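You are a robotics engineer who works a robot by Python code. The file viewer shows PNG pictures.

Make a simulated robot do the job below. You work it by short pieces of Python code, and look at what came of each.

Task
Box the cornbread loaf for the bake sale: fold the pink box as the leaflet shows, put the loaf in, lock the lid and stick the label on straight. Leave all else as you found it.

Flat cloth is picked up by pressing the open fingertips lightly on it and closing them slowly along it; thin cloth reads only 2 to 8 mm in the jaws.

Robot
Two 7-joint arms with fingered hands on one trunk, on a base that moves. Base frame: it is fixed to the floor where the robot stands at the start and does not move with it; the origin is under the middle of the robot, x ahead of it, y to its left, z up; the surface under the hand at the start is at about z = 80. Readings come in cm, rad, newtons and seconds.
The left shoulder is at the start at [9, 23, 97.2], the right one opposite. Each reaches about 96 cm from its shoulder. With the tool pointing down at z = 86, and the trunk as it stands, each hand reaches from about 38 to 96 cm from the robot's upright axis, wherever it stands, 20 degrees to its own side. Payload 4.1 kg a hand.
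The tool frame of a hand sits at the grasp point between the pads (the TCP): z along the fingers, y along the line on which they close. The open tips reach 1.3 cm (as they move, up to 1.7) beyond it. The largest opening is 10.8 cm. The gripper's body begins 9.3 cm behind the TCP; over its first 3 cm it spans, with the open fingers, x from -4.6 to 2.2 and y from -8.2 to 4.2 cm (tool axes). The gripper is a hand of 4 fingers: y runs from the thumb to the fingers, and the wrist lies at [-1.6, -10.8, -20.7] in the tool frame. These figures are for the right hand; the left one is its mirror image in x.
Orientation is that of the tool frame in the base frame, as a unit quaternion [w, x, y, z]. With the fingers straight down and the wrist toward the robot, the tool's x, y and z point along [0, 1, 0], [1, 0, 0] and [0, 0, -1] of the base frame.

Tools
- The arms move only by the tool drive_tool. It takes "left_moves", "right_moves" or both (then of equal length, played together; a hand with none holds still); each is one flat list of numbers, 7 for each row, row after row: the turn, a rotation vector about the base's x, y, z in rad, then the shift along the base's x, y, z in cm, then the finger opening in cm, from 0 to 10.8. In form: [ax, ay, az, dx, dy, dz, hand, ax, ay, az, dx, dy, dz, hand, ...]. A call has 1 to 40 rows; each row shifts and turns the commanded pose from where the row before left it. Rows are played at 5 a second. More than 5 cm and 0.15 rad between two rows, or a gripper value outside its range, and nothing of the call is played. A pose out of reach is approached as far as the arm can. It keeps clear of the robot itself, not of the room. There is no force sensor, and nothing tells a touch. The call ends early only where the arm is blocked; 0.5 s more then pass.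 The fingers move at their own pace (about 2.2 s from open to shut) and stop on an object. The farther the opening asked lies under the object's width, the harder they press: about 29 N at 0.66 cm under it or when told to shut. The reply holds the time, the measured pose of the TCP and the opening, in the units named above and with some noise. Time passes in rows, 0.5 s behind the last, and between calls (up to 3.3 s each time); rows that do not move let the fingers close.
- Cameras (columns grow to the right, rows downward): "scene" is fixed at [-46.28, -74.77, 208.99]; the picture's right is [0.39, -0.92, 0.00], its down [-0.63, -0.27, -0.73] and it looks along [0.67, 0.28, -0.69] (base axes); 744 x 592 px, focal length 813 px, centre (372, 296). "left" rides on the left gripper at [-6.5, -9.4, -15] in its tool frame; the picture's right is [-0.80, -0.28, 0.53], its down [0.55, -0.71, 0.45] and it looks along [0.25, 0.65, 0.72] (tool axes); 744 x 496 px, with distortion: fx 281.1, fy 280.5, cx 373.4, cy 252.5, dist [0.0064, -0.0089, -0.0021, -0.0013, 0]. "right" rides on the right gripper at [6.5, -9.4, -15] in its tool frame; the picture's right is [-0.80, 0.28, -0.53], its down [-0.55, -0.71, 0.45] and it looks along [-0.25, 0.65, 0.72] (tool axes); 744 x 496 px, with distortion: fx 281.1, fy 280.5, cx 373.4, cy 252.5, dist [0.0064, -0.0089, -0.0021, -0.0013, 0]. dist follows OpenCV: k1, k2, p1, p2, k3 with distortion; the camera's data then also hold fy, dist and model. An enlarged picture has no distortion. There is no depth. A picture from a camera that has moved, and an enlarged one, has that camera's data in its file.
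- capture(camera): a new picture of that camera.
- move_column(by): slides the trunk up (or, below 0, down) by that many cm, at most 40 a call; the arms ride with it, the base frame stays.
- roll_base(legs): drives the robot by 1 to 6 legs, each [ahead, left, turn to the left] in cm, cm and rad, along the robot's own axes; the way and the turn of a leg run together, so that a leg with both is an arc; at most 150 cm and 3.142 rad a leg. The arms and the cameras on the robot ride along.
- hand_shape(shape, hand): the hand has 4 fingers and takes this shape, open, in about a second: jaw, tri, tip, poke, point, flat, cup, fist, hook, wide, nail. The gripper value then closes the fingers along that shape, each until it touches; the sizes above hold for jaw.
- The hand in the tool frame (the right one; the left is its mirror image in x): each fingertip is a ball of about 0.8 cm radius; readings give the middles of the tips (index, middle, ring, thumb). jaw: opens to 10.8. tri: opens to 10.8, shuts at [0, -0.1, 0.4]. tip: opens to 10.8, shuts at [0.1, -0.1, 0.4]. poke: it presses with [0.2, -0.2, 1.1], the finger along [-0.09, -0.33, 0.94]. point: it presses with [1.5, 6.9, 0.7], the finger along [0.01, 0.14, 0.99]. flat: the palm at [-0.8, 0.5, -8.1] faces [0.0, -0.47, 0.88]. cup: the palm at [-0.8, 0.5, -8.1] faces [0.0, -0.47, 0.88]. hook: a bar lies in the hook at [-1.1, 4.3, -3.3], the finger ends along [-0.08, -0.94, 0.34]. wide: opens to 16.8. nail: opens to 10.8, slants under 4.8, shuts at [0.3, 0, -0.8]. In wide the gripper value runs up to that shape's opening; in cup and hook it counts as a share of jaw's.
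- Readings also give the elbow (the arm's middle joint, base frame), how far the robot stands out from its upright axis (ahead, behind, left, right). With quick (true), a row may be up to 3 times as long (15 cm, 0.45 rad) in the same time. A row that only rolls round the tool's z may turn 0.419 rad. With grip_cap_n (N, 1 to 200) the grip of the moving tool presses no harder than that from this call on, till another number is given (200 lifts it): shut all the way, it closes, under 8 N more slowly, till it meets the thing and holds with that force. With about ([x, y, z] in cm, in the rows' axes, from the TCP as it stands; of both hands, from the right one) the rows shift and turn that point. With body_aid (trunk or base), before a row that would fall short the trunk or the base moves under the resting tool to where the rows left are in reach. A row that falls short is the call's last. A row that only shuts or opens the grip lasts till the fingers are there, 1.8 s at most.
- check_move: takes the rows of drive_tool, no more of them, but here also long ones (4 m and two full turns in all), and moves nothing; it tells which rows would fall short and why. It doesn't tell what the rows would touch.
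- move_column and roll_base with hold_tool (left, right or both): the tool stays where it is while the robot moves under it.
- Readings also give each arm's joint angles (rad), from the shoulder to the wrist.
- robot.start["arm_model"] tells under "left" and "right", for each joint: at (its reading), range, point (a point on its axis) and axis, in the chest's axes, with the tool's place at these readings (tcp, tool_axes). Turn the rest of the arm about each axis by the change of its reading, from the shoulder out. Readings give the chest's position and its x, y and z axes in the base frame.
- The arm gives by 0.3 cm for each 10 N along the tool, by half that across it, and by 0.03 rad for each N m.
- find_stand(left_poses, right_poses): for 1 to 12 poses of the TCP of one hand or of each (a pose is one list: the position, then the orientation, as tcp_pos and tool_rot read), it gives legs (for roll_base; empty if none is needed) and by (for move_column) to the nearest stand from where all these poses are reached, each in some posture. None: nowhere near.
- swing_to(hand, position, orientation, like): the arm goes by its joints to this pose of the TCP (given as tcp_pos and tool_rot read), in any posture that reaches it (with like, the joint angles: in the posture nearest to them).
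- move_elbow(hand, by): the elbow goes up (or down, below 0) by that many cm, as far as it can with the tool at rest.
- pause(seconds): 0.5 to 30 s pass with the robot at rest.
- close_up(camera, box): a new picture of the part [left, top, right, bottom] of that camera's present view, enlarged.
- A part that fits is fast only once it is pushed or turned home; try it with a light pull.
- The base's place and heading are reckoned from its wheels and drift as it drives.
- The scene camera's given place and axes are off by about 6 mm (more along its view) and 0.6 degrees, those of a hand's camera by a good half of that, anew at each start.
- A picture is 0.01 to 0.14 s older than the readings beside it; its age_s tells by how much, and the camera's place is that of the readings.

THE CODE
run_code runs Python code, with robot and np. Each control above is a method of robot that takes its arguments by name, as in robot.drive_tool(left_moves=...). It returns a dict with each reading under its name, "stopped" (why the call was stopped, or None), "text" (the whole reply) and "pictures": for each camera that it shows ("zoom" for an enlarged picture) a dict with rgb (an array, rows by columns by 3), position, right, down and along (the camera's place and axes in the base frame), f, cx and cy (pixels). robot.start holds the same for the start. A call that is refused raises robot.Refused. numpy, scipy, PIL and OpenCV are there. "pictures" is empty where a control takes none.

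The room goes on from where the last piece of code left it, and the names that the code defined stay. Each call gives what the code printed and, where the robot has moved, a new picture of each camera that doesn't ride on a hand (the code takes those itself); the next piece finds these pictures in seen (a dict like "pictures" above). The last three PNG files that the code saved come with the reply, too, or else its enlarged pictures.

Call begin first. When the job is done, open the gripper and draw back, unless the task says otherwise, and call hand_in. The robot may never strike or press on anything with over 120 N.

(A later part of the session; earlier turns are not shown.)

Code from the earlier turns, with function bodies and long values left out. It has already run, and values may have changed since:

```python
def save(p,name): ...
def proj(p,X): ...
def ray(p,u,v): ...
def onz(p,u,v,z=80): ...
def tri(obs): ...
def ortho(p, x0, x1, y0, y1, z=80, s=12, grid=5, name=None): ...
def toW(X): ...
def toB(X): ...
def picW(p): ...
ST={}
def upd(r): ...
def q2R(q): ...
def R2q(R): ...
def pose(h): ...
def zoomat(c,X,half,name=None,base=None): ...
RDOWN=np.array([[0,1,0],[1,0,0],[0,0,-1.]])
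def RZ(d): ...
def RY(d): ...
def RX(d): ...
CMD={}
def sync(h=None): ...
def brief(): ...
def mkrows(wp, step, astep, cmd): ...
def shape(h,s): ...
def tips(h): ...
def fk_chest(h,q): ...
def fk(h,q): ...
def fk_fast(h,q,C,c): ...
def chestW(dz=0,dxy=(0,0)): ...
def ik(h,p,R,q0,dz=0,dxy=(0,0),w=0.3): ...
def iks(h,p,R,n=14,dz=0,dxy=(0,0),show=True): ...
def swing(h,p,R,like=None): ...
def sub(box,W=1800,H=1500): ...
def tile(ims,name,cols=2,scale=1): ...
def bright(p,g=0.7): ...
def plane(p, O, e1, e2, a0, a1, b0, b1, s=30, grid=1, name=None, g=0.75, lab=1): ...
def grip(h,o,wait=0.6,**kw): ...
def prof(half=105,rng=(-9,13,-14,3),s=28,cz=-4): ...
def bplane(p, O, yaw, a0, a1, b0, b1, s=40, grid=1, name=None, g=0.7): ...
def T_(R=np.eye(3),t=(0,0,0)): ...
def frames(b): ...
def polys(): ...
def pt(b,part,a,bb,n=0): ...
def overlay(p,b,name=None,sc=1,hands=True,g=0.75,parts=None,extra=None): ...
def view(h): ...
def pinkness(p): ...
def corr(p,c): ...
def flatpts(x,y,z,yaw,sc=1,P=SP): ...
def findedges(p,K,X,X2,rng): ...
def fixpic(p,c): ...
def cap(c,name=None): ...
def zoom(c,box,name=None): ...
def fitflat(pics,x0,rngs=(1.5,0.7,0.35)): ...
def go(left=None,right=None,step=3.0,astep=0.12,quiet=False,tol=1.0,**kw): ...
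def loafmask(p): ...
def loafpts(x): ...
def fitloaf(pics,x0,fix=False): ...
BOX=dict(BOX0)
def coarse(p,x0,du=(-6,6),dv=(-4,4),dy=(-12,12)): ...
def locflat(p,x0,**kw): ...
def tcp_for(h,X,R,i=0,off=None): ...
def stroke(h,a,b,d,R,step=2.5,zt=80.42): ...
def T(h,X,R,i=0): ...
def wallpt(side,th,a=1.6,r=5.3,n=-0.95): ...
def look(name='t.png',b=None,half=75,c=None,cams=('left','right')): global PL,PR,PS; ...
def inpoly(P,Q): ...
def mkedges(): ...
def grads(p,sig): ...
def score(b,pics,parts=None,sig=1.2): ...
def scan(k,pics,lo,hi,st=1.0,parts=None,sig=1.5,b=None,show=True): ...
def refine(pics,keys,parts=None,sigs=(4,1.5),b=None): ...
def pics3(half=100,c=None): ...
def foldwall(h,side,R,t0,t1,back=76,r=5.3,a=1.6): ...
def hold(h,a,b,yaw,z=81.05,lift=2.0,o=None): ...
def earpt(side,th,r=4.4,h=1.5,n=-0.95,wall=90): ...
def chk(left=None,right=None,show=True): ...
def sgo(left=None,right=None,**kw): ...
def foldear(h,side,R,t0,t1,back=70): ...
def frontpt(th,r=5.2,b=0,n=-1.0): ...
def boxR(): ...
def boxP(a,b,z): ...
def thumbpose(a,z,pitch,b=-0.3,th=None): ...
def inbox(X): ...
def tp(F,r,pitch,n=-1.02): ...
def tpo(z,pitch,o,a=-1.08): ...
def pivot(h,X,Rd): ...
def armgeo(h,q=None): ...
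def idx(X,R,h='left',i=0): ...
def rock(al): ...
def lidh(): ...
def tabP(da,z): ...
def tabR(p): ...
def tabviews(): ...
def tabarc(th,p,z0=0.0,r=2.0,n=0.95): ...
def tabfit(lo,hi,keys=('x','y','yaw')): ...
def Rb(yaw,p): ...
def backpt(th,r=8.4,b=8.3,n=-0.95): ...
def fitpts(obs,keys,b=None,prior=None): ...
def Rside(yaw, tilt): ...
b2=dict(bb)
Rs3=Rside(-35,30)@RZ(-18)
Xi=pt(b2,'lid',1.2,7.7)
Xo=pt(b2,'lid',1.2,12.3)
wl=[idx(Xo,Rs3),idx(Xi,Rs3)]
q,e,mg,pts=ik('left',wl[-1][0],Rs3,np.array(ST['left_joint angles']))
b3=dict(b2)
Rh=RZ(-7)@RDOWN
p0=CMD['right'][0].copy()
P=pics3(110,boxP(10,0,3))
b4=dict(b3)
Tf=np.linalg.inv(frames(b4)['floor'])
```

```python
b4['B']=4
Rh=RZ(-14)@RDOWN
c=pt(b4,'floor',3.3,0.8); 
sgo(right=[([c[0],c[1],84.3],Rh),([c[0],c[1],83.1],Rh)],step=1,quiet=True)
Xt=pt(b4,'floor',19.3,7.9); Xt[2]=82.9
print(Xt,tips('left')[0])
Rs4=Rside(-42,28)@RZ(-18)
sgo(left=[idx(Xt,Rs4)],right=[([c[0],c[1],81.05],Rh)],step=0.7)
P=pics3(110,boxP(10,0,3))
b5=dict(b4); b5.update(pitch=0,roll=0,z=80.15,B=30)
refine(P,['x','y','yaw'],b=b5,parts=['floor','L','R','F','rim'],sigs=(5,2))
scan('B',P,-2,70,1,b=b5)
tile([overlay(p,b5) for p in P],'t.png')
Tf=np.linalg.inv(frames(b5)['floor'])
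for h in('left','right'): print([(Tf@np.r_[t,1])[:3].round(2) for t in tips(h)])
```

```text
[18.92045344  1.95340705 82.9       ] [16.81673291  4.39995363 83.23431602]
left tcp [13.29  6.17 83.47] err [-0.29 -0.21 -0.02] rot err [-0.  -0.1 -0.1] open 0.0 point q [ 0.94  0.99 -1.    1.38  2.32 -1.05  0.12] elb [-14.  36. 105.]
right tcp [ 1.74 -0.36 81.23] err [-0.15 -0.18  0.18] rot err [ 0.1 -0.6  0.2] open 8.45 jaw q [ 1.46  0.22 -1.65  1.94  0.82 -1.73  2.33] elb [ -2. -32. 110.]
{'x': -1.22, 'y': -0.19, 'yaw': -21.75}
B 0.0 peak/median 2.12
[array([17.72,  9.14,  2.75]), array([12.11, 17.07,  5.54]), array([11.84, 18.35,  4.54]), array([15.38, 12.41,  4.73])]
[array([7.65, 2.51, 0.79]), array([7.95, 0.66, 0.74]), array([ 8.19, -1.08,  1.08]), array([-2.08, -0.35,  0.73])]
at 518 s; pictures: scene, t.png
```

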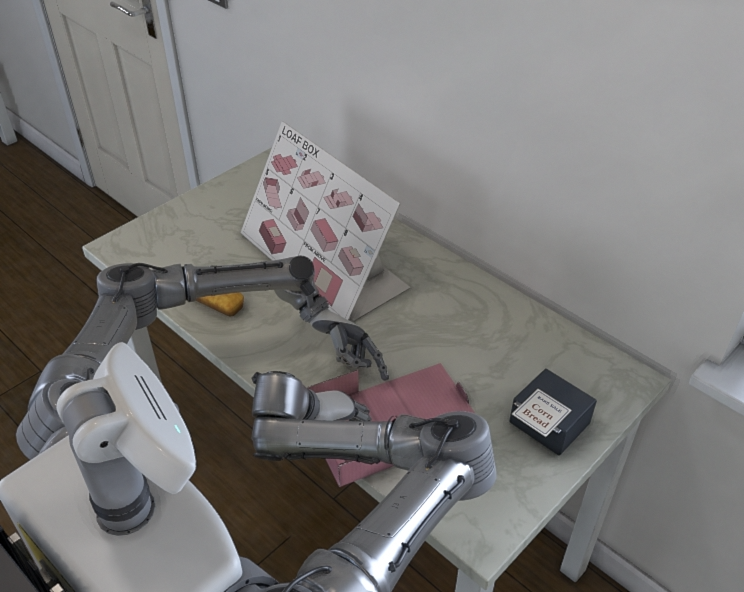

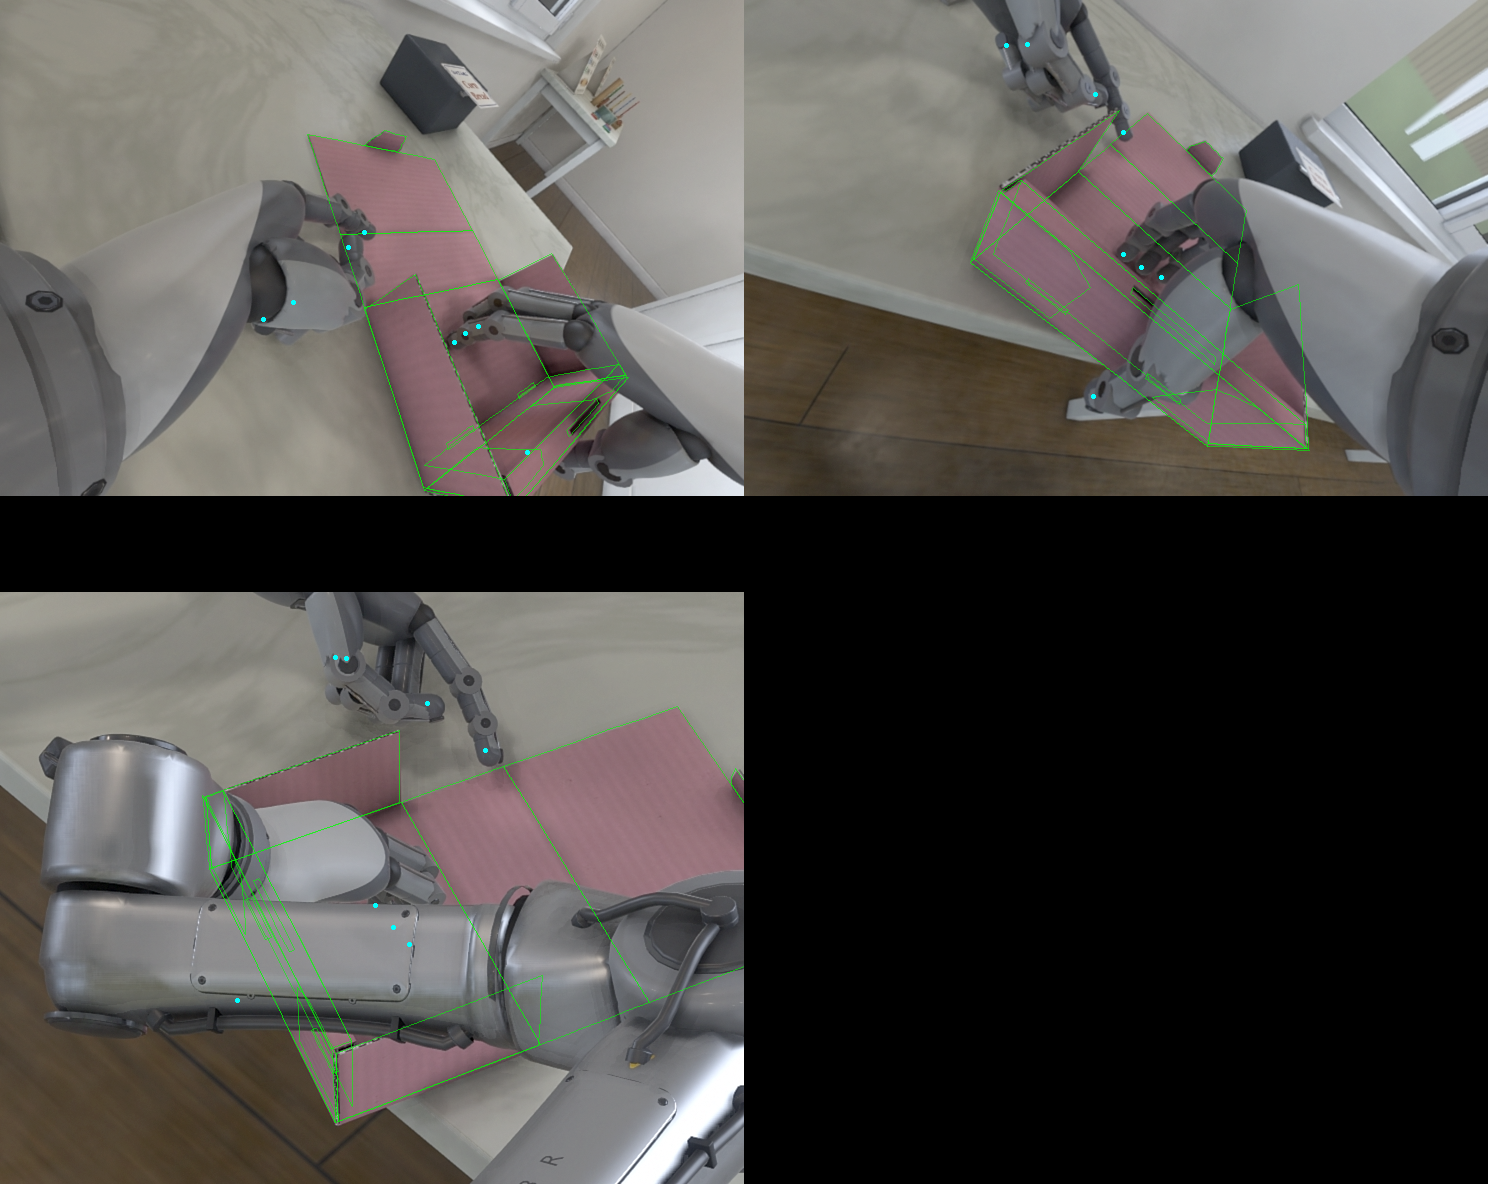

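```python
BOX.update(b5); BOX['B']=0
sgo(left=[(CMD['left'][0]+[0,2,6],None)],quiet=True)
shape('left','tri'); 
print(CMD['left'][2], ST['left_fingertips'])
grip('left',4.0,wait=0.8,grip_cap_n=10)
Rt=Rside(BOX['yaw'],62)
tabc=pt(BOX,'tab',1.75,0); print(tabc)
wl=[(tabc+[0,3,7],Rt),(tabc+[0,0,4],Rt)]
q,e,mg,pts=ik('left',wl[-1][0],Rt,np.array(ST['left_joint angles'])); print(q.round(2),e,mg,{k:v.round(1) for k,v in armgeo('left',q).items()})
print({k:v.round(1) for k,v in armgeo('right').items()})
sgo(left=wl,step=3,astep=0.12)
P=pics3(110,boxP(20,0,3))
tile([overlay(p,BOX) for p in P],'t.png')
```

```text
left tri 10.16 [[-1.06, 6.12, 0.36], [0.97, 5.88, 0.41], [2.74, -0.79, -5.98], [0.7, -5.76, 0.24]]
10.8 [[-1.06, 6.12, 0.36], [0.97, 5.88, 0.41], [2.74, -0.79, -5.98], [0.7, -5.76, 0.24]]
left open 4.13 [[-0.94, 2.87, 0.4], [0.92, 2.78, 0.44], [2.61, -0.75, -5.97], [0.23, -2.79, 0.22]]
[ 27.52328039 -11.65827158  81.87341357]
[ 1.09  0.58 -0.98  1.38  1.23 -0.85  0.68] 0.00013593886720030725 0.9850445823007539 {'wrist': array([ 21.6,   2.7, 103.4]), 'fore': array([ 16.5,  -1.3, 103.6]), 'cap': array([ 13.3,  -3.7, 103.7]), 'top': array([ 25.2,   5.5, 103.3]), 'j5': array([  2.7,  16.3, 102. ]), 'elbow': array([ -6.2,  22.9, 102.4])}
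{'wrist': array([ -9.5,   0.9, 102.1]), 'fore': array([-14.3,  -2.6,  99.2]), 'cap': array([-17.1,  -4.7,  97.5]), 'top': array([ -6.3,   3.3, 104.1]), 'j5': array([ -4.3, -21.6, 105.8]), 'elbow': array([ -2.4, -31.7, 109.7])}
left tcp [ 27.36 -12.13  85.8 ] err [-0.16 -0.47 -0.07] rot err [ 0.1  0.1 -0.2] open 4.13 tri q [ 1.33  0.7  -1.42  1.42  1.44 -0.55  0.81] elb [ -5.  24. 111.]
right tcp [ 1.75 -0.41 81.25] err [-0.14 -0.23  0.2 ] rot err [-0.1 -0.7 -0. ] open 8.49 jaw q [ 1.46  0.21 -1.65  1.94  0.82 -1.73  2.33] elb [ -3. -32. 110.]
at 525 s; pictures: scene, t.png
```

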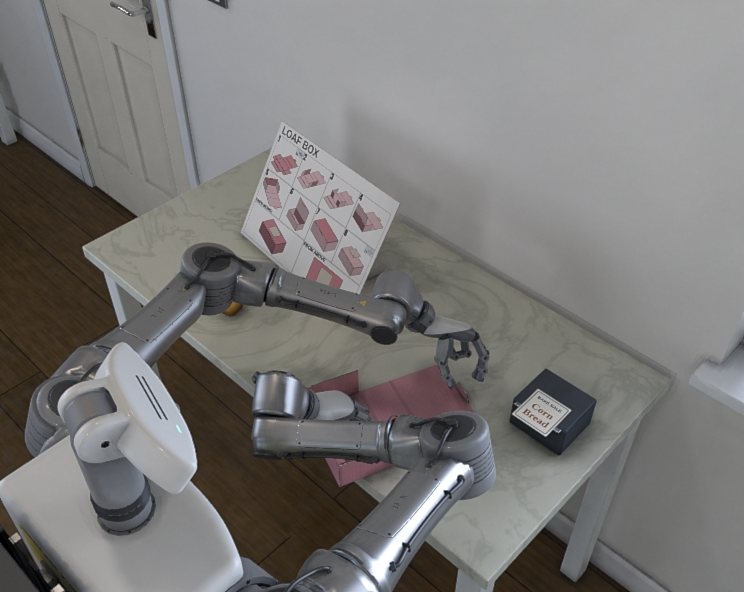

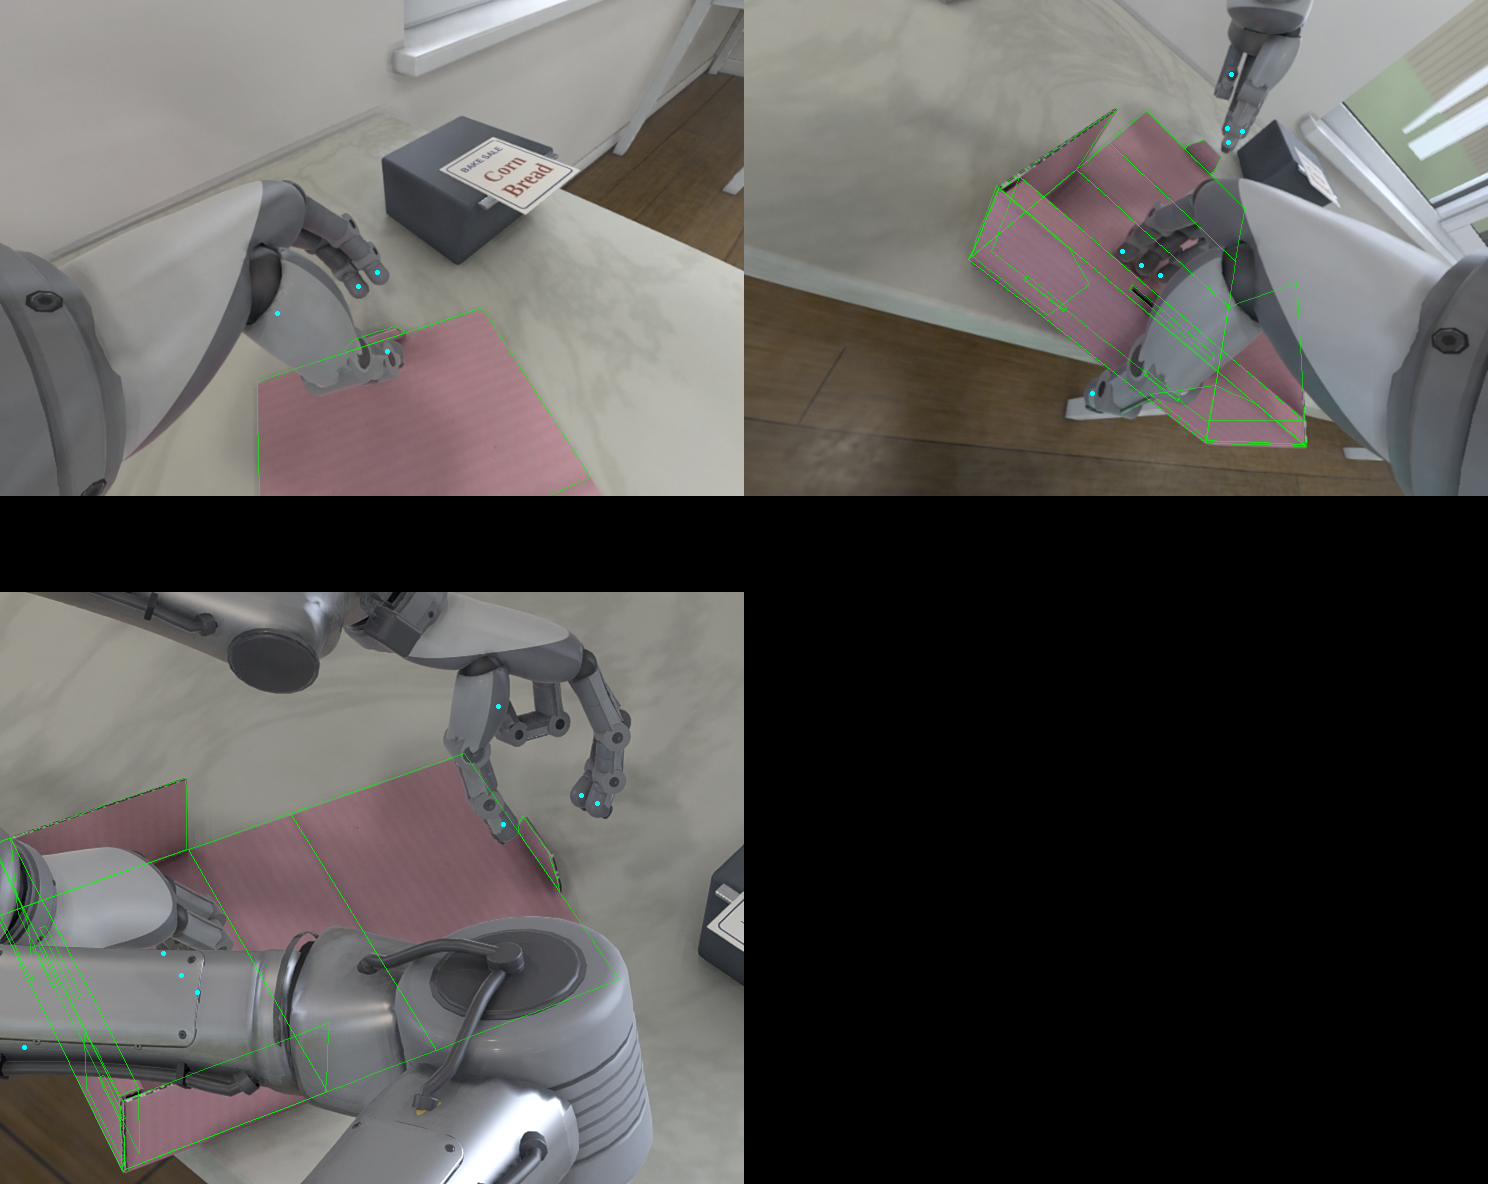

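```python
Pc=tabc.copy(); Pc[2]=82.1; Pc[:2]+=[0.15,0.4]
sgo(left=[(Pc,Rt)],step=1,quiet=True)
sgo(left=[(None,None,2.0),(None,None,1.0),(None,None,0.0)],quiet=True,grip_cap_n=10); upd(robot.pause(seconds=0.8)); brief()
def tabpose(th,k=0.6,rot=0.9):
    b_=dict(BOX); b_.update(B=th,lid=k*th)
    X=pt(b_,'tab',1.75,0)-pt(BOX,'tab',1.75,0)+Pc
    return (X,boxR()@RY(-(1+k)*th*rot)@boxR().T@Rt)
sgo(left=[tabpose(t) for t in (5,10,15)],step=1.5,astep=0.08)
b6=dict(BOX); b6.update(B=15,lid=9)
P=pics3(110,boxP(18,0,6))
tile([overlay(p,b6) for p in P],'t.png')
```

```text
left tcp [ 27.68 -11.43  81.94] err [ 0.   -0.17 -0.16] rot err [-0.   0.1 -0. ] open 0.09 tri q [ 1.27  0.66 -1.42  1.36  1.44 -0.51  0.76] elb [ -5.  23. 109.]
right tcp [ 1.81 -0.39 81.38] err [-0.08 -0.2   0.33] rot err [-0.1 -0.7 -0. ] open 8.48 jaw q [ 1.46  0.21 -1.65  1.94  0.82 -1.73  2.33] elb [ -3. -32. 110.]
left tcp [ 25.79 -10.78  88.48] err [-0.07 -0.24 -0.  ] rot err [ 0.4  0.1 -0. ] open 0.04 tri q [ 1.02  0.78 -1.19  1.65  0.67 -0.39  1.14] elb [-10.  30. 103.]
right tcp [ 1.81 -0.38 81.41] err [-0.08 -0.2   0.36] rot err [-0.1 -0.7 -0. ] open 8.47 jaw q [ 1.46  0.21 -1.65  1.94  0.82 -1.73  2.33] elb [ -2. -32. 110.]
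at 532 s; pictures: scene, t.png
```

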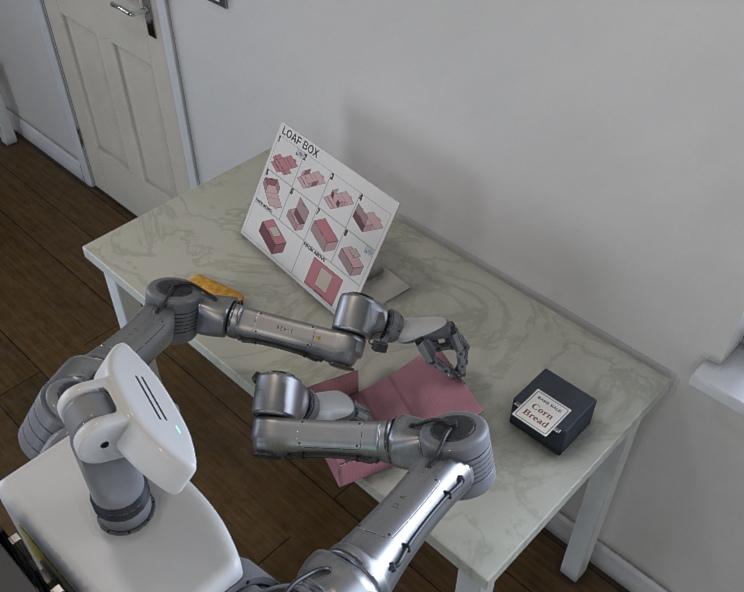

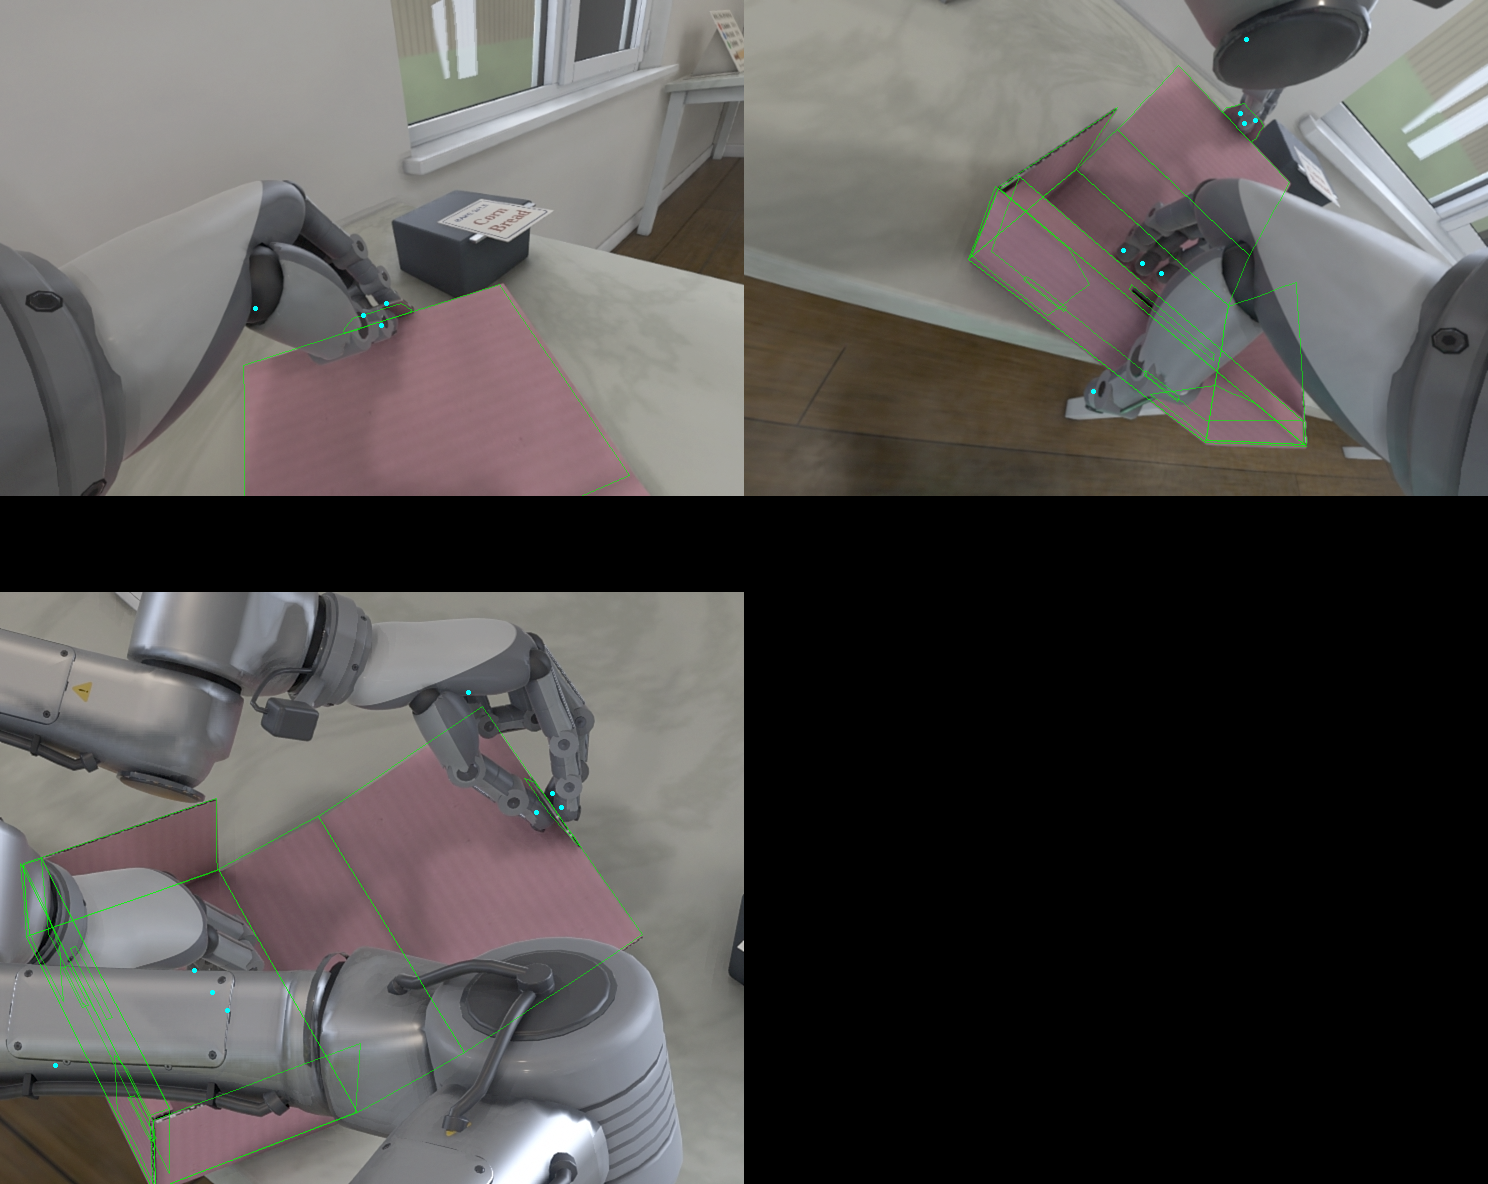

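```python
def tabpose(th,ld,rot,tilt=62):
    b_=dict(BOX); b_.update(B=th,lid=ld)
    X=pt(b_,'tab',1.75,0)-pt(BOX,'tab',1.75,0)+Pc
    return (X,boxR()@RY(-rot)@boxR().T@Rside(BOX['yaw'],tilt))
print('now',{k:inbox(v).round(1) for k,v in armgeo('left').items()})
print('right',{k:inbox(v).round(1) for k,v in armgeo('right').items()})
q=np.array(ST['left_joint angles'])
for a in [(22,10,29,57),(30,12,37,52),(38,12,43,47),(45,12,48,42)]:
    p,R=tabpose(*a); q,e,mg,pts=ik('left',p,R,q,w=0.02)
    print(a,q.round(2),round(mg,2),{k:inbox(v).round(1).tolist() for k,v in armgeo('left',q).items()},'cam',inbox(p+R@[-6.5,-9.4,-15]).round(1))
p,R=pose('right'); print('rcam',inbox(p+R@[6.5,-9.4,-15]).round(1))
```

```text
now {'wrist': array([12.2, 11.4, 21. ]), 'fore': array([ 8.5,  7.3, 17.4]), 'cap': array([ 6.2,  4.9, 15.3]), 'top': array([14.7, 14.2, 23.4]), 'j5': array([-9.1, 21. , 20.3]), 'elbow': array([-19.2,  24.9,  22.6])}
right {'wrist': array([-8.2, -2. , 22.1]), 'fore': array([-11.3,  -7. ,  19.2]), 'cap': array([-13.2, -10. ,  17.5]), 'top': array([-6.1,  1.4, 24.1]), 'j5': array([  5. , -21. ,  25.7]), 'elbow': array([ 10.5, -29.7,  29.6])}
(22, 10, 29, 57) [ 0.91  0.79 -1.07  1.68  0.64 -0.27  1.08] 0.83 {'wrist': [10.3, 13.1, 19.6], 'fore': [6.9, 8.6, 16.3], 'cap': [4.8, 5.9, 14.3], 'top': [12.7, 16.1, 21.9], 'j5': [-11.4, 21.6, 17.7], 'elbow': [-21.6, 25.2, 19.6]} cam [11.7  3.1 20. ]
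(30, 12, 37, 52) [ 0.81  0.8  -0.97  1.73  0.63 -0.15  1.  ] 0.78 {'wrist': [8.0, 14.4, 18.5], 'fore': [4.8, 9.6, 15.5], 'cap': [2.8, 6.7, 13.7], 'top': [10.2, 17.8, 20.5], 'j5': [-13.9, 22.1, 15.8], 'elbow': [-24.3, 25.6, 17.3]} cam [ 8.8  4.5 19.7]
(38, 12, 43, 47) [ 0.77  0.83 -0.95  1.76  0.7   0.    0.92] 0.75 {'wrist': [6.5, 15.7, 17.4], 'fore': [3.2, 10.7, 14.9], 'cap': [1.2, 7.6, 13.4], 'top': [8.8, 19.2, 19.1], 'j5': [-15.6, 22.9, 15.4], 'elbow': [-26.0, 26.3, 17.0]} cam [ 6.6  5.9 19.4]
(45, 12, 48, 42) [ 0.77  0.87 -1.    1.76  0.7   0.18  0.93] 0.75 {'wrist': [5.5, 16.9, 16.2], 'fore': [2.1, 11.9, 13.7], 'cap': [0.1, 8.9, 12.1], 'top': [7.9, 20.3, 18.0], 'j5': [-16.8, 23.9, 15.5], 'elbow': [-27.1, 27.1, 17.7]} cam [ 4.8  7.2 18.8]
rcam [-7.5  6.1 16.2]
at 532 s; pictures: none, as the robot has not moved
```

```python
q=np.array(ST['left_joint angles'])
seq=[(22,7,24,55),(30,6,28,49),(37,6,32,44),(43,6,36,40)]
for a in seq:
    p,R=tabpose(*a); q,e,mg,pts=ik('left',p,R,q,w=0.02)
    print(a,q.round(2),round(mg,2),{k:inbox(v).round(1).tolist() for k,v in armgeo('left',q).items()},'cam',inbox(p+R@[-6.5,-9.4,-15]).round(1))
sgo(left=[tabpose(*a) for a in seq[:2]],step=1.5,astep=0.08)
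print('now',{k:inbox(v).round(1) for k,v in armgeo('left').items()})
b6=dict(BOX); b6.update(B=30,lid=6)
P=pics3(110,boxP(16,0,8))
tile([overlay(p,b6) for p in P],'t.png')
```

```text
(22, 7, 24, 55) [ 0.97  0.8  -1.1   1.66  0.88 -0.31  0.96] 0.85 {'wrist': [11.7, 13.6, 20.2], 'fore': [8.0, 8.7, 18.1], 'cap': [5.8, 5.7, 16.7], 'top': [14.3, 17.0, 21.7], 'j5': [-10.2, 21.7, 19.7], 'elbow': [-20.4, 25.4, 21.5]} cam [13.   3.7 20.8]
(30, 6, 28, 49) [ 0.92  0.82 -1.02  1.71  1.08 -0.24  0.76] 0.81 {'wrist': [10.4, 15.2, 19.7], 'fore': [6.7, 9.9, 19.0], 'cap': [4.5, 6.6, 18.5], 'top': [12.9, 18.9, 20.2], 'j5': [-11.8, 22.6, 19.3], 'elbow': [-22.2, 26.1, 20.7]} cam [11.2  5.4 21.3]
(37, 6, 32, 44) [ 0.95  0.89 -1.08  1.75  1.33 -0.08  0.59] 0.76 {'wrist': [9.1, 16.4, 19.1], 'fore': [5.3, 11.1, 19.6], 'cap': [3.1, 7.9, 19.9], 'top': [11.6, 20.1, 18.7], 'j5': [-13.0, 24.0, 21.1], 'elbow': [-23.2, 27.6, 22.9]} cam [ 9.3  6.7 21.4]
(43, 6, 36, 40) [ 0.8   0.83 -0.78  1.76  1.76 -0.26  0.07] 0.75 {'wrist': [7.9, 17.3, 18.3], 'fore': [4.8, 12.9, 22.0], 'cap': [2.9, 10.3, 24.2], 'top': [10.1, 20.4, 15.7], 'j5': [-14.5, 23.9, 18.6], 'elbow': [-25.2, 26.6, 18.3]} cam [ 7.6  7.7 21.2]
left tcp [ 23.73 -10.02  92.13] err [-0.07 -0.31  0.06] rot err [ 0.3 -0.4  0.2] open 0.0 tri q [ 0.98  0.86 -1.17  1.69  0.8  -0.12  1.09] elb [-12.  32. 103.]
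right tcp [ 1.79 -0.38 81.43] err [-0.1  -0.19  0.38] rot err [-0.2 -0.7 -0. ] open 8.52 jaw q [ 1.46  0.21 -1.65  1.94  0.82 -1.74  2.33] elb [ -2. -32. 110.]
now {'wrist': array([10., 15., 20.]), 'fore': array([ 6.3, 10.4, 17.2]), 'cap': array([ 4. ,  7.7, 15.5]), 'top': array([12.6, 18.1, 22. ]), 'j5': array([-11.8,  23.3,  20.4]), 'elbow': array([-21.9,  26.9,  22.9])}
at 533 s; pictures: scene, t.png
```

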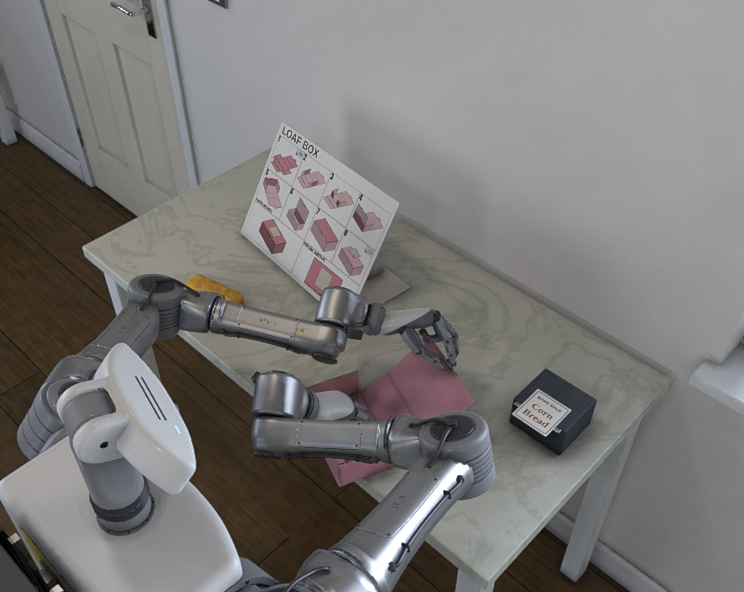

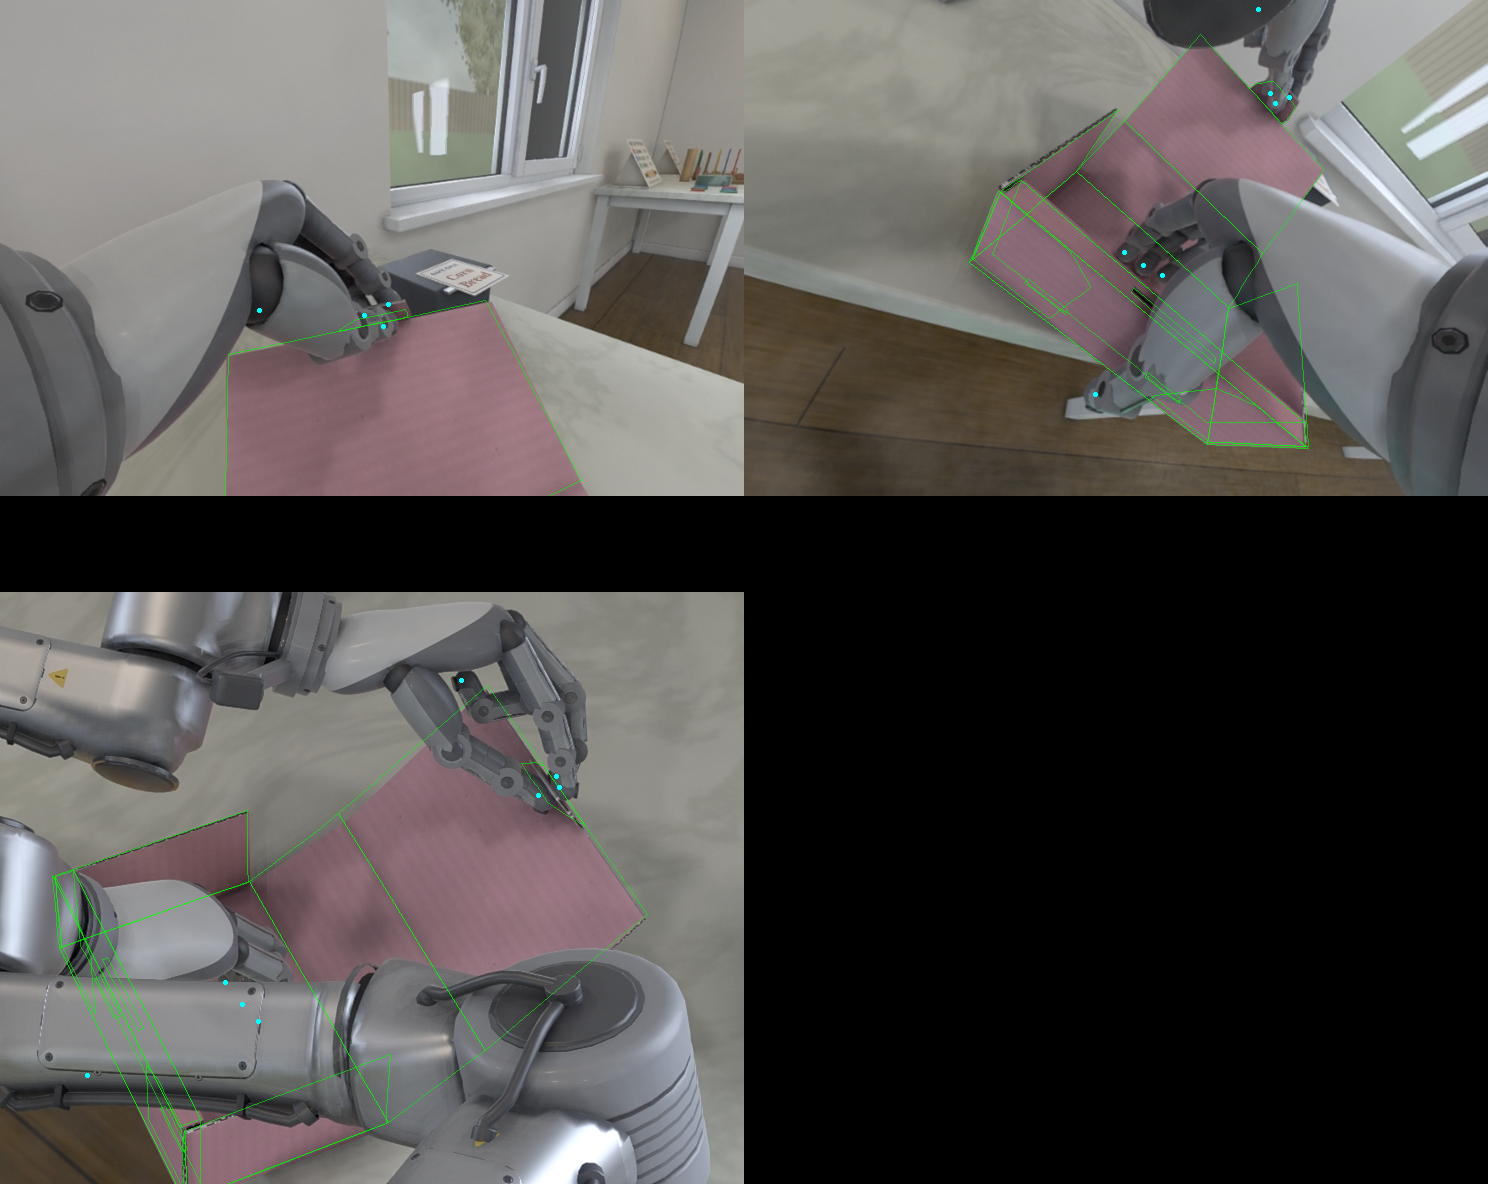

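```python
sgo(left=[tabpose(36,6,33,45),tabpose(42,6,38,41)],step=1.5,astep=0.08)
print('now',{k:inbox(v).round(1) for k,v in armgeo('left').items()})
sgo(left=[tabpose(30,4,30,46)],step=1.5,astep=0.08,quiet=True)
grip('left',3.5,wait=0.8)
p,R,o=CMD['left']
sgo(left=[(p-4*R[:,2]+[0,0,1],None)],step=1.5,quiet=True)
P=pics3(110,boxP(16,0,8))
BOX['B']=25; BOX['lid']=2
scan('B',P,5,45,1); refine(P,['B','lid'],sigs=(3,1.5)); scan('tab',P,60,120,1)
tile([overlay(p,BOX) for p in P],'t.png')
```

```text
left tcp [21.16 -8.84 94.78] err [-0.1  -0.14 -0.03] rot err [ 0.4 -0.5  0.1] open 0.0 tri q [ 0.9   0.91 -1.14  1.73  0.79  0.13  1.04] elb [-14.  34. 102.]
right tcp [ 1.78 -0.39 81.4 ] err [-0.11 -0.21  0.35] rot err [-0.1 -0.7 -0. ] open 8.49 jaw q [ 1.46  0.21 -1.65  1.94  0.82 -1.73  2.33] elb [ -3. -32. 110.]
now {'wrist': array([ 7.5, 16.9, 18. ]), 'fore': array([ 3.8, 12.2, 15.4]), 'cap': array([ 1.6,  9.4, 13.8]), 'top': array([10. , 20.2, 19.8]), 'j5': array([-14.6,  24.6,  18.9]), 'elbow': array([-24.7,  27.9,  21.7])}
left open 3.47 [[-0.9, 2.47, 0.4], [0.99, 2.5, 0.42], [2.73, -0.73, -5.9], [0.19, -2.54, 0.26]]
B 6.0 peak/median 1.86
{'B': 1.46, 'lid': 8.99}
tab 96.0 peak/median 1.35
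at 539 s; pictures: scene, t.png
```

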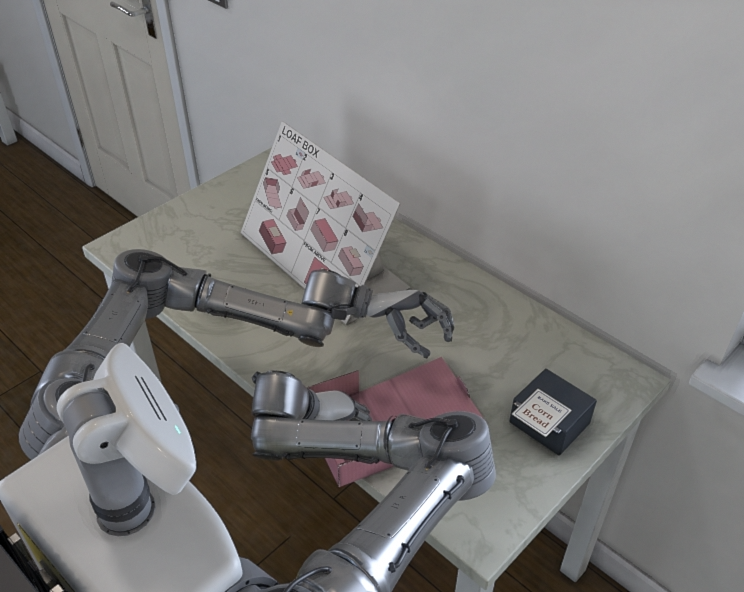

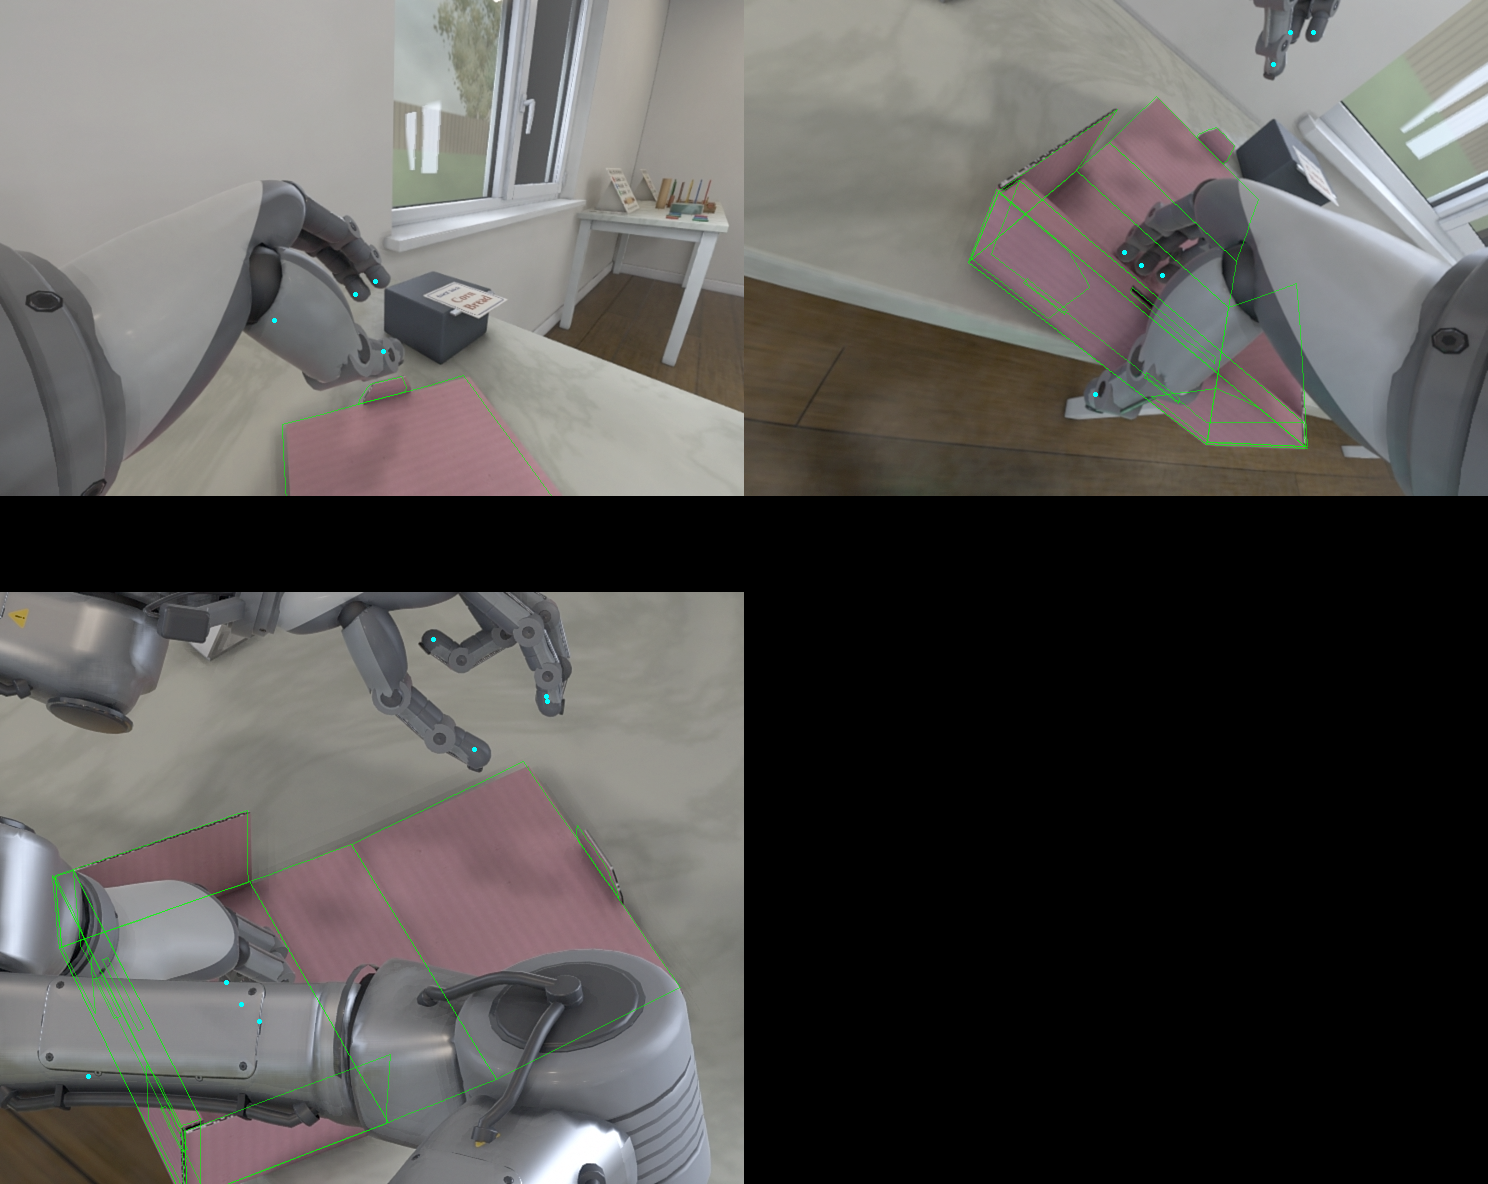

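```python
BOX['B']=6; BOX['lid']=1; BOX['tab']=98
refine(P,['B','lid'],sigs=(1.5,)); print(pt(BOX,'lid',10.5,9.62))
p,R,o=CMD['left']
sgo(left=[(p+[0,5,2],None)],quiet=True)
shape('left','point'); print(ST['left_fingertips'],CMD['left'][2])
Rp=Rside(BOX['yaw']-18,25)@RZ(-35)
def lidpt(th,s,b=7.9,n=-0.95):
    b_=dict(BOX); b_['B']=th; b_['lid']=min(max(th-6,0),33)*s/(s+6.85); return pt(b_,'lid',s,b,n)
A0=boxP(29.3,12.5,0.9); A1=boxP(29.3,7.9,0.9)
path=[idx(A0+[0,0,8],Rp),idx(A0,Rp),idx(A1,Rp)]+[idx(lidpt(*a),Rp) for a in((15,9.5),(25,8),(40,4),(55,1.8),(72,1.5),(90,1.5))]
q=np.array(ST['left_joint angles'])
for p,R in path:
    q,e,mg,pts=ik('left',p,R,q,w=0.05); g_=armgeo('left',q)
    print(q.round(2),round(mg,2),{k:inbox(v).round(0).tolist() for k,v in g_.items()},'Wtop',g_['top'].round(0),'cam',inbox(p+R@[-6.5,-9.4,-15]).round(0))
print(chk(left=path))
```

```text
{'B': 1.74, 'lid': 8.49}
[29.8195999  -2.21702342 82.22114522]
left point 0.0 [[-1.54, 7.23, -0.14], [1.06, -0.83, -5.61], [2.7, -1.0, -6.41], [-1.09, 3.62, -2.98]]
[[-1.54, 7.23, -0.14], [1.06, -0.83, -5.61], [2.7, -1.0, -6.41], [-1.09, 3.62, -2.98]] 10.8
[ 1.26  0.75 -1.06  0.87  2.24 -1.3   0.44] 0.63 {'wrist': [18.0, 32.0, 25.0], 'fore': [18.0, 28.0, 29.0], 'cap': [19.0, 25.0, 32.0], 'top': [18.0, 35.0, 21.0], 'j5': [-4.0, 27.0, 30.0], 'elbow': [-14.0, 23.0, 30.0]} Wtop [ 29.  26. 101.] cam [21. 23. 28.]
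[ 1.11  0.59 -0.75  0.72  1.92 -1.39  0.35] 0.62 {'wrist': [18.0, 32.0, 17.0], 'fore': [19.0, 28.0, 22.0], 'cap': [19.0, 25.0, 25.0], 'top': [18.0, 35.0, 13.0], 'j5': [-3.0, 24.0, 22.0], 'elbow': [-13.0, 20.0, 24.0]} Wtop [28. 26. 93.] cam [21. 23. 20.]
[ 1.01  0.6  -0.69  0.98  1.82 -1.32  0.53] 0.69 {'wrist': [18.0, 28.0, 17.0], 'fore': [18.0, 23.0, 21.0], 'cap': [18.0, 20.0, 24.0], 'top': [19.0, 31.0, 13.0], 'j5': [-4.0, 23.0, 20.0], 'elbow': [-15.0, 21.0, 21.0]} Wtop [27. 21. 94.] cam [21. 19. 20.]
[ 1.01  0.67 -0.69  1.11  1.84 -1.32  0.63] 0.69 {'wrist': [17.0, 28.0, 20.0], 'fore': [16.0, 23.0, 24.0], 'cap': [16.0, 20.0, 27.0], 'top': [18.0, 31.0, 17.0], 'j5': [-6.0, 25.0, 21.0], 'elbow': [-17.0, 23.0, 21.0]} Wtop [27. 22. 97.] cam [20. 19. 23.]
[ 0.97  0.76 -0.69  1.29  1.87 -1.3   0.72] 0.71 {'wrist': [15.0, 28.0, 22.0], 'fore': [13.0, 23.0, 27.0], 'cap': [12.0, 20.0, 29.0], 'top': [16.0, 31.0, 19.0], 'j5': [-9.0, 26.0, 23.0], 'elbow': [-20.0, 25.0, 22.0]} Wtop [ 25.  23. 100.] cam [18. 19. 25.]
[ 0.87  0.88 -0.66  1.51  1.89 -1.26  0.8 ] 0.75 {'wrist': [10.0, 28.0, 23.0], 'fore': [8.0, 23.0, 27.0], 'cap': [7.0, 20.0, 29.0], 'top': [11.0, 31.0, 20.0], 'j5': [-14.0, 28.0, 22.0], 'elbow': [-25.0, 28.0, 22.0]} Wtop [ 21.  24. 100.] cam [13. 19. 26.]
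[ 0.81  0.93 -0.64  1.62  1.89 -1.23  0.82] 0.77 {'wrist': [7.0, 28.0, 22.0], 'fore': [5.0, 23.0, 27.0], 'cap': [4.0, 20.0, 29.0], 'top': [8.0, 31.0, 20.0], 'j5': [-16.0, 29.0, 22.0], 'elbow': [-27.0, 29.0, 21.0]} Wtop [ 18.  25. 100.] cam [10. 19. 25.]
[ 0.77  0.99 -0.61  1.71  1.91 -1.22  0.86] 0.78 {'wrist': [5.0, 28.0, 24.0], 'fore': [2.0, 23.0, 27.0], 'cap': [1.0, 20.0, 30.0], 'top': [6.0, 31.0, 21.0], 'j5': [-19.0, 30.0, 23.0], 'elbow': [-30.0, 30.0, 22.0]} Wtop [ 16.  26. 101.] cam [ 8. 19. 26.]
[ 0.72  1.04 -0.58  1.8   1.92 -1.21  0.88] 0.71 {'wrist': [2.0, 28.0, 24.0], 'fore': [-0.0, 23.0, 28.0], 'cap': [-2.0, 20.0, 30.0], 'top': [4.0, 31.0, 21.0], 'j5': [-21.0, 30.0, 23.0], 'elbow': [-32.0, 31.0, 22.0]} Wtop [ 14.  27. 102.] cam [ 5. 19. 27.]
['every row is in reach']
True
at 542 s; pictures: scene
```

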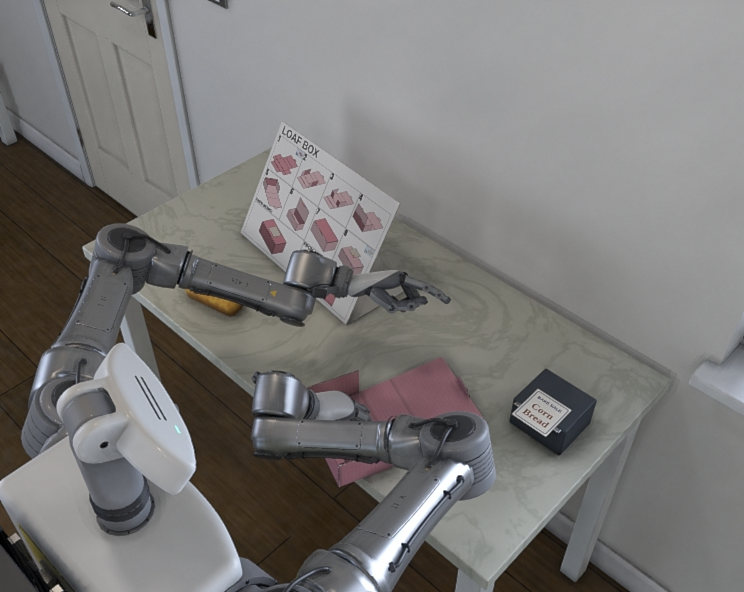

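```python
Rq=lambda y:Rside(BOX['yaw']+y,25)@RZ(-35)
A0=boxP(29.6,11.8,0.95); A1=boxP(29.6,8.2,0.95)
pre=[idx(boxP(27,11.8,12),Rq(0)),idx(A0+[0,0,3],Rq(-2)),idx(A0+[0,0,0.6],Rq(-2))]
q=np.array(ST['left_joint angles'])
for p,R in pre:
    q,e,mg,pts=ik('left',p,R,q,w=0.05); g_=armgeo('left',q)
    print(q.round(2),round(mg,2),{k:v.round(0).tolist() for k,v in g_.items()})
sgo(left=pre,step=2,astep=0.1)
print([inbox(t).round(2) for t in tips('left')],{k:v.round(0).tolist() for k,v in armgeo('left').items()})
P=pics3(110,boxP(20,3,4))
tile([overlay(p,BOX) for p in P],'t.png')
```

```text
[ 1.07  1.   -0.94  1.55  1.91 -0.92  1.09] 0.95 {'wrist': [19.0, 21.0, 108.0], 'fore': [15.0, 17.0, 111.0], 'cap': [12.0, 14.0, 113.0], 'top': [21.0, 24.0, 106.0], 'j5': [-2.0, 32.0, 109.0], 'elbow': [-12.0, 36.0, 109.0]}
[ 0.96  0.8  -0.81  1.31  1.82 -1.02  0.91] 0.99 {'wrist': [22.0, 21.0, 100.0], 'fore': [19.0, 16.0, 104.0], 'cap': [17.0, 14.0, 106.0], 'top': [24.0, 24.0, 97.0], 'j5': [-0.0, 28.0, 102.0], 'elbow': [-11.0, 31.0, 102.0]}
[ 0.9   0.73 -0.7   1.28  1.72 -1.07  0.89] 0.93 {'wrist': [22.0, 21.0, 97.0], 'fore': [19.0, 16.0, 101.0], 'cap': [17.0, 14.0, 104.0], 'top': [24.0, 24.0, 95.0], 'j5': [-1.0, 27.0, 99.0], 'elbow': [-11.0, 30.0, 99.0]}
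left tcp [23.86  1.08 84.1 ] err [-0.02 -0.23 -0.16] rot err [ 0.2 -0.1 -0.3] open 10.39 point q [ 1.57  0.78 -2.44  1.22  0.67  0.72  2.7 ] elb [ -5.  26. 118.]
right tcp [ 1.82 -0.4  81.39] err [-0.07 -0.21  0.34] rot err [-0.2 -0.7 -0. ] open 8.49 jaw q [ 1.46  0.21 -1.65  1.94  0.82 -1.73  2.34] elb [ -2. -32. 110.]
[array([29.27, 11.37,  1.58]), array([21.78, 16.27,  6.14]), array([20.73, 17.52,  5.36]), array([26.38, 13.38,  4.3 ])] {'wrist': [21.0, 20.0, 98.0], 'fore': [17.0, 23.0, 94.0], 'cap': [14.0, 24.0, 91.0], 'top': [25.0, 19.0, 100.0], 'j5': [3.0, 26.0, 111.0], 'elbow': [-5.0, 26.0, 118.0]}
at 546 s; pictures: scene, t.png
```

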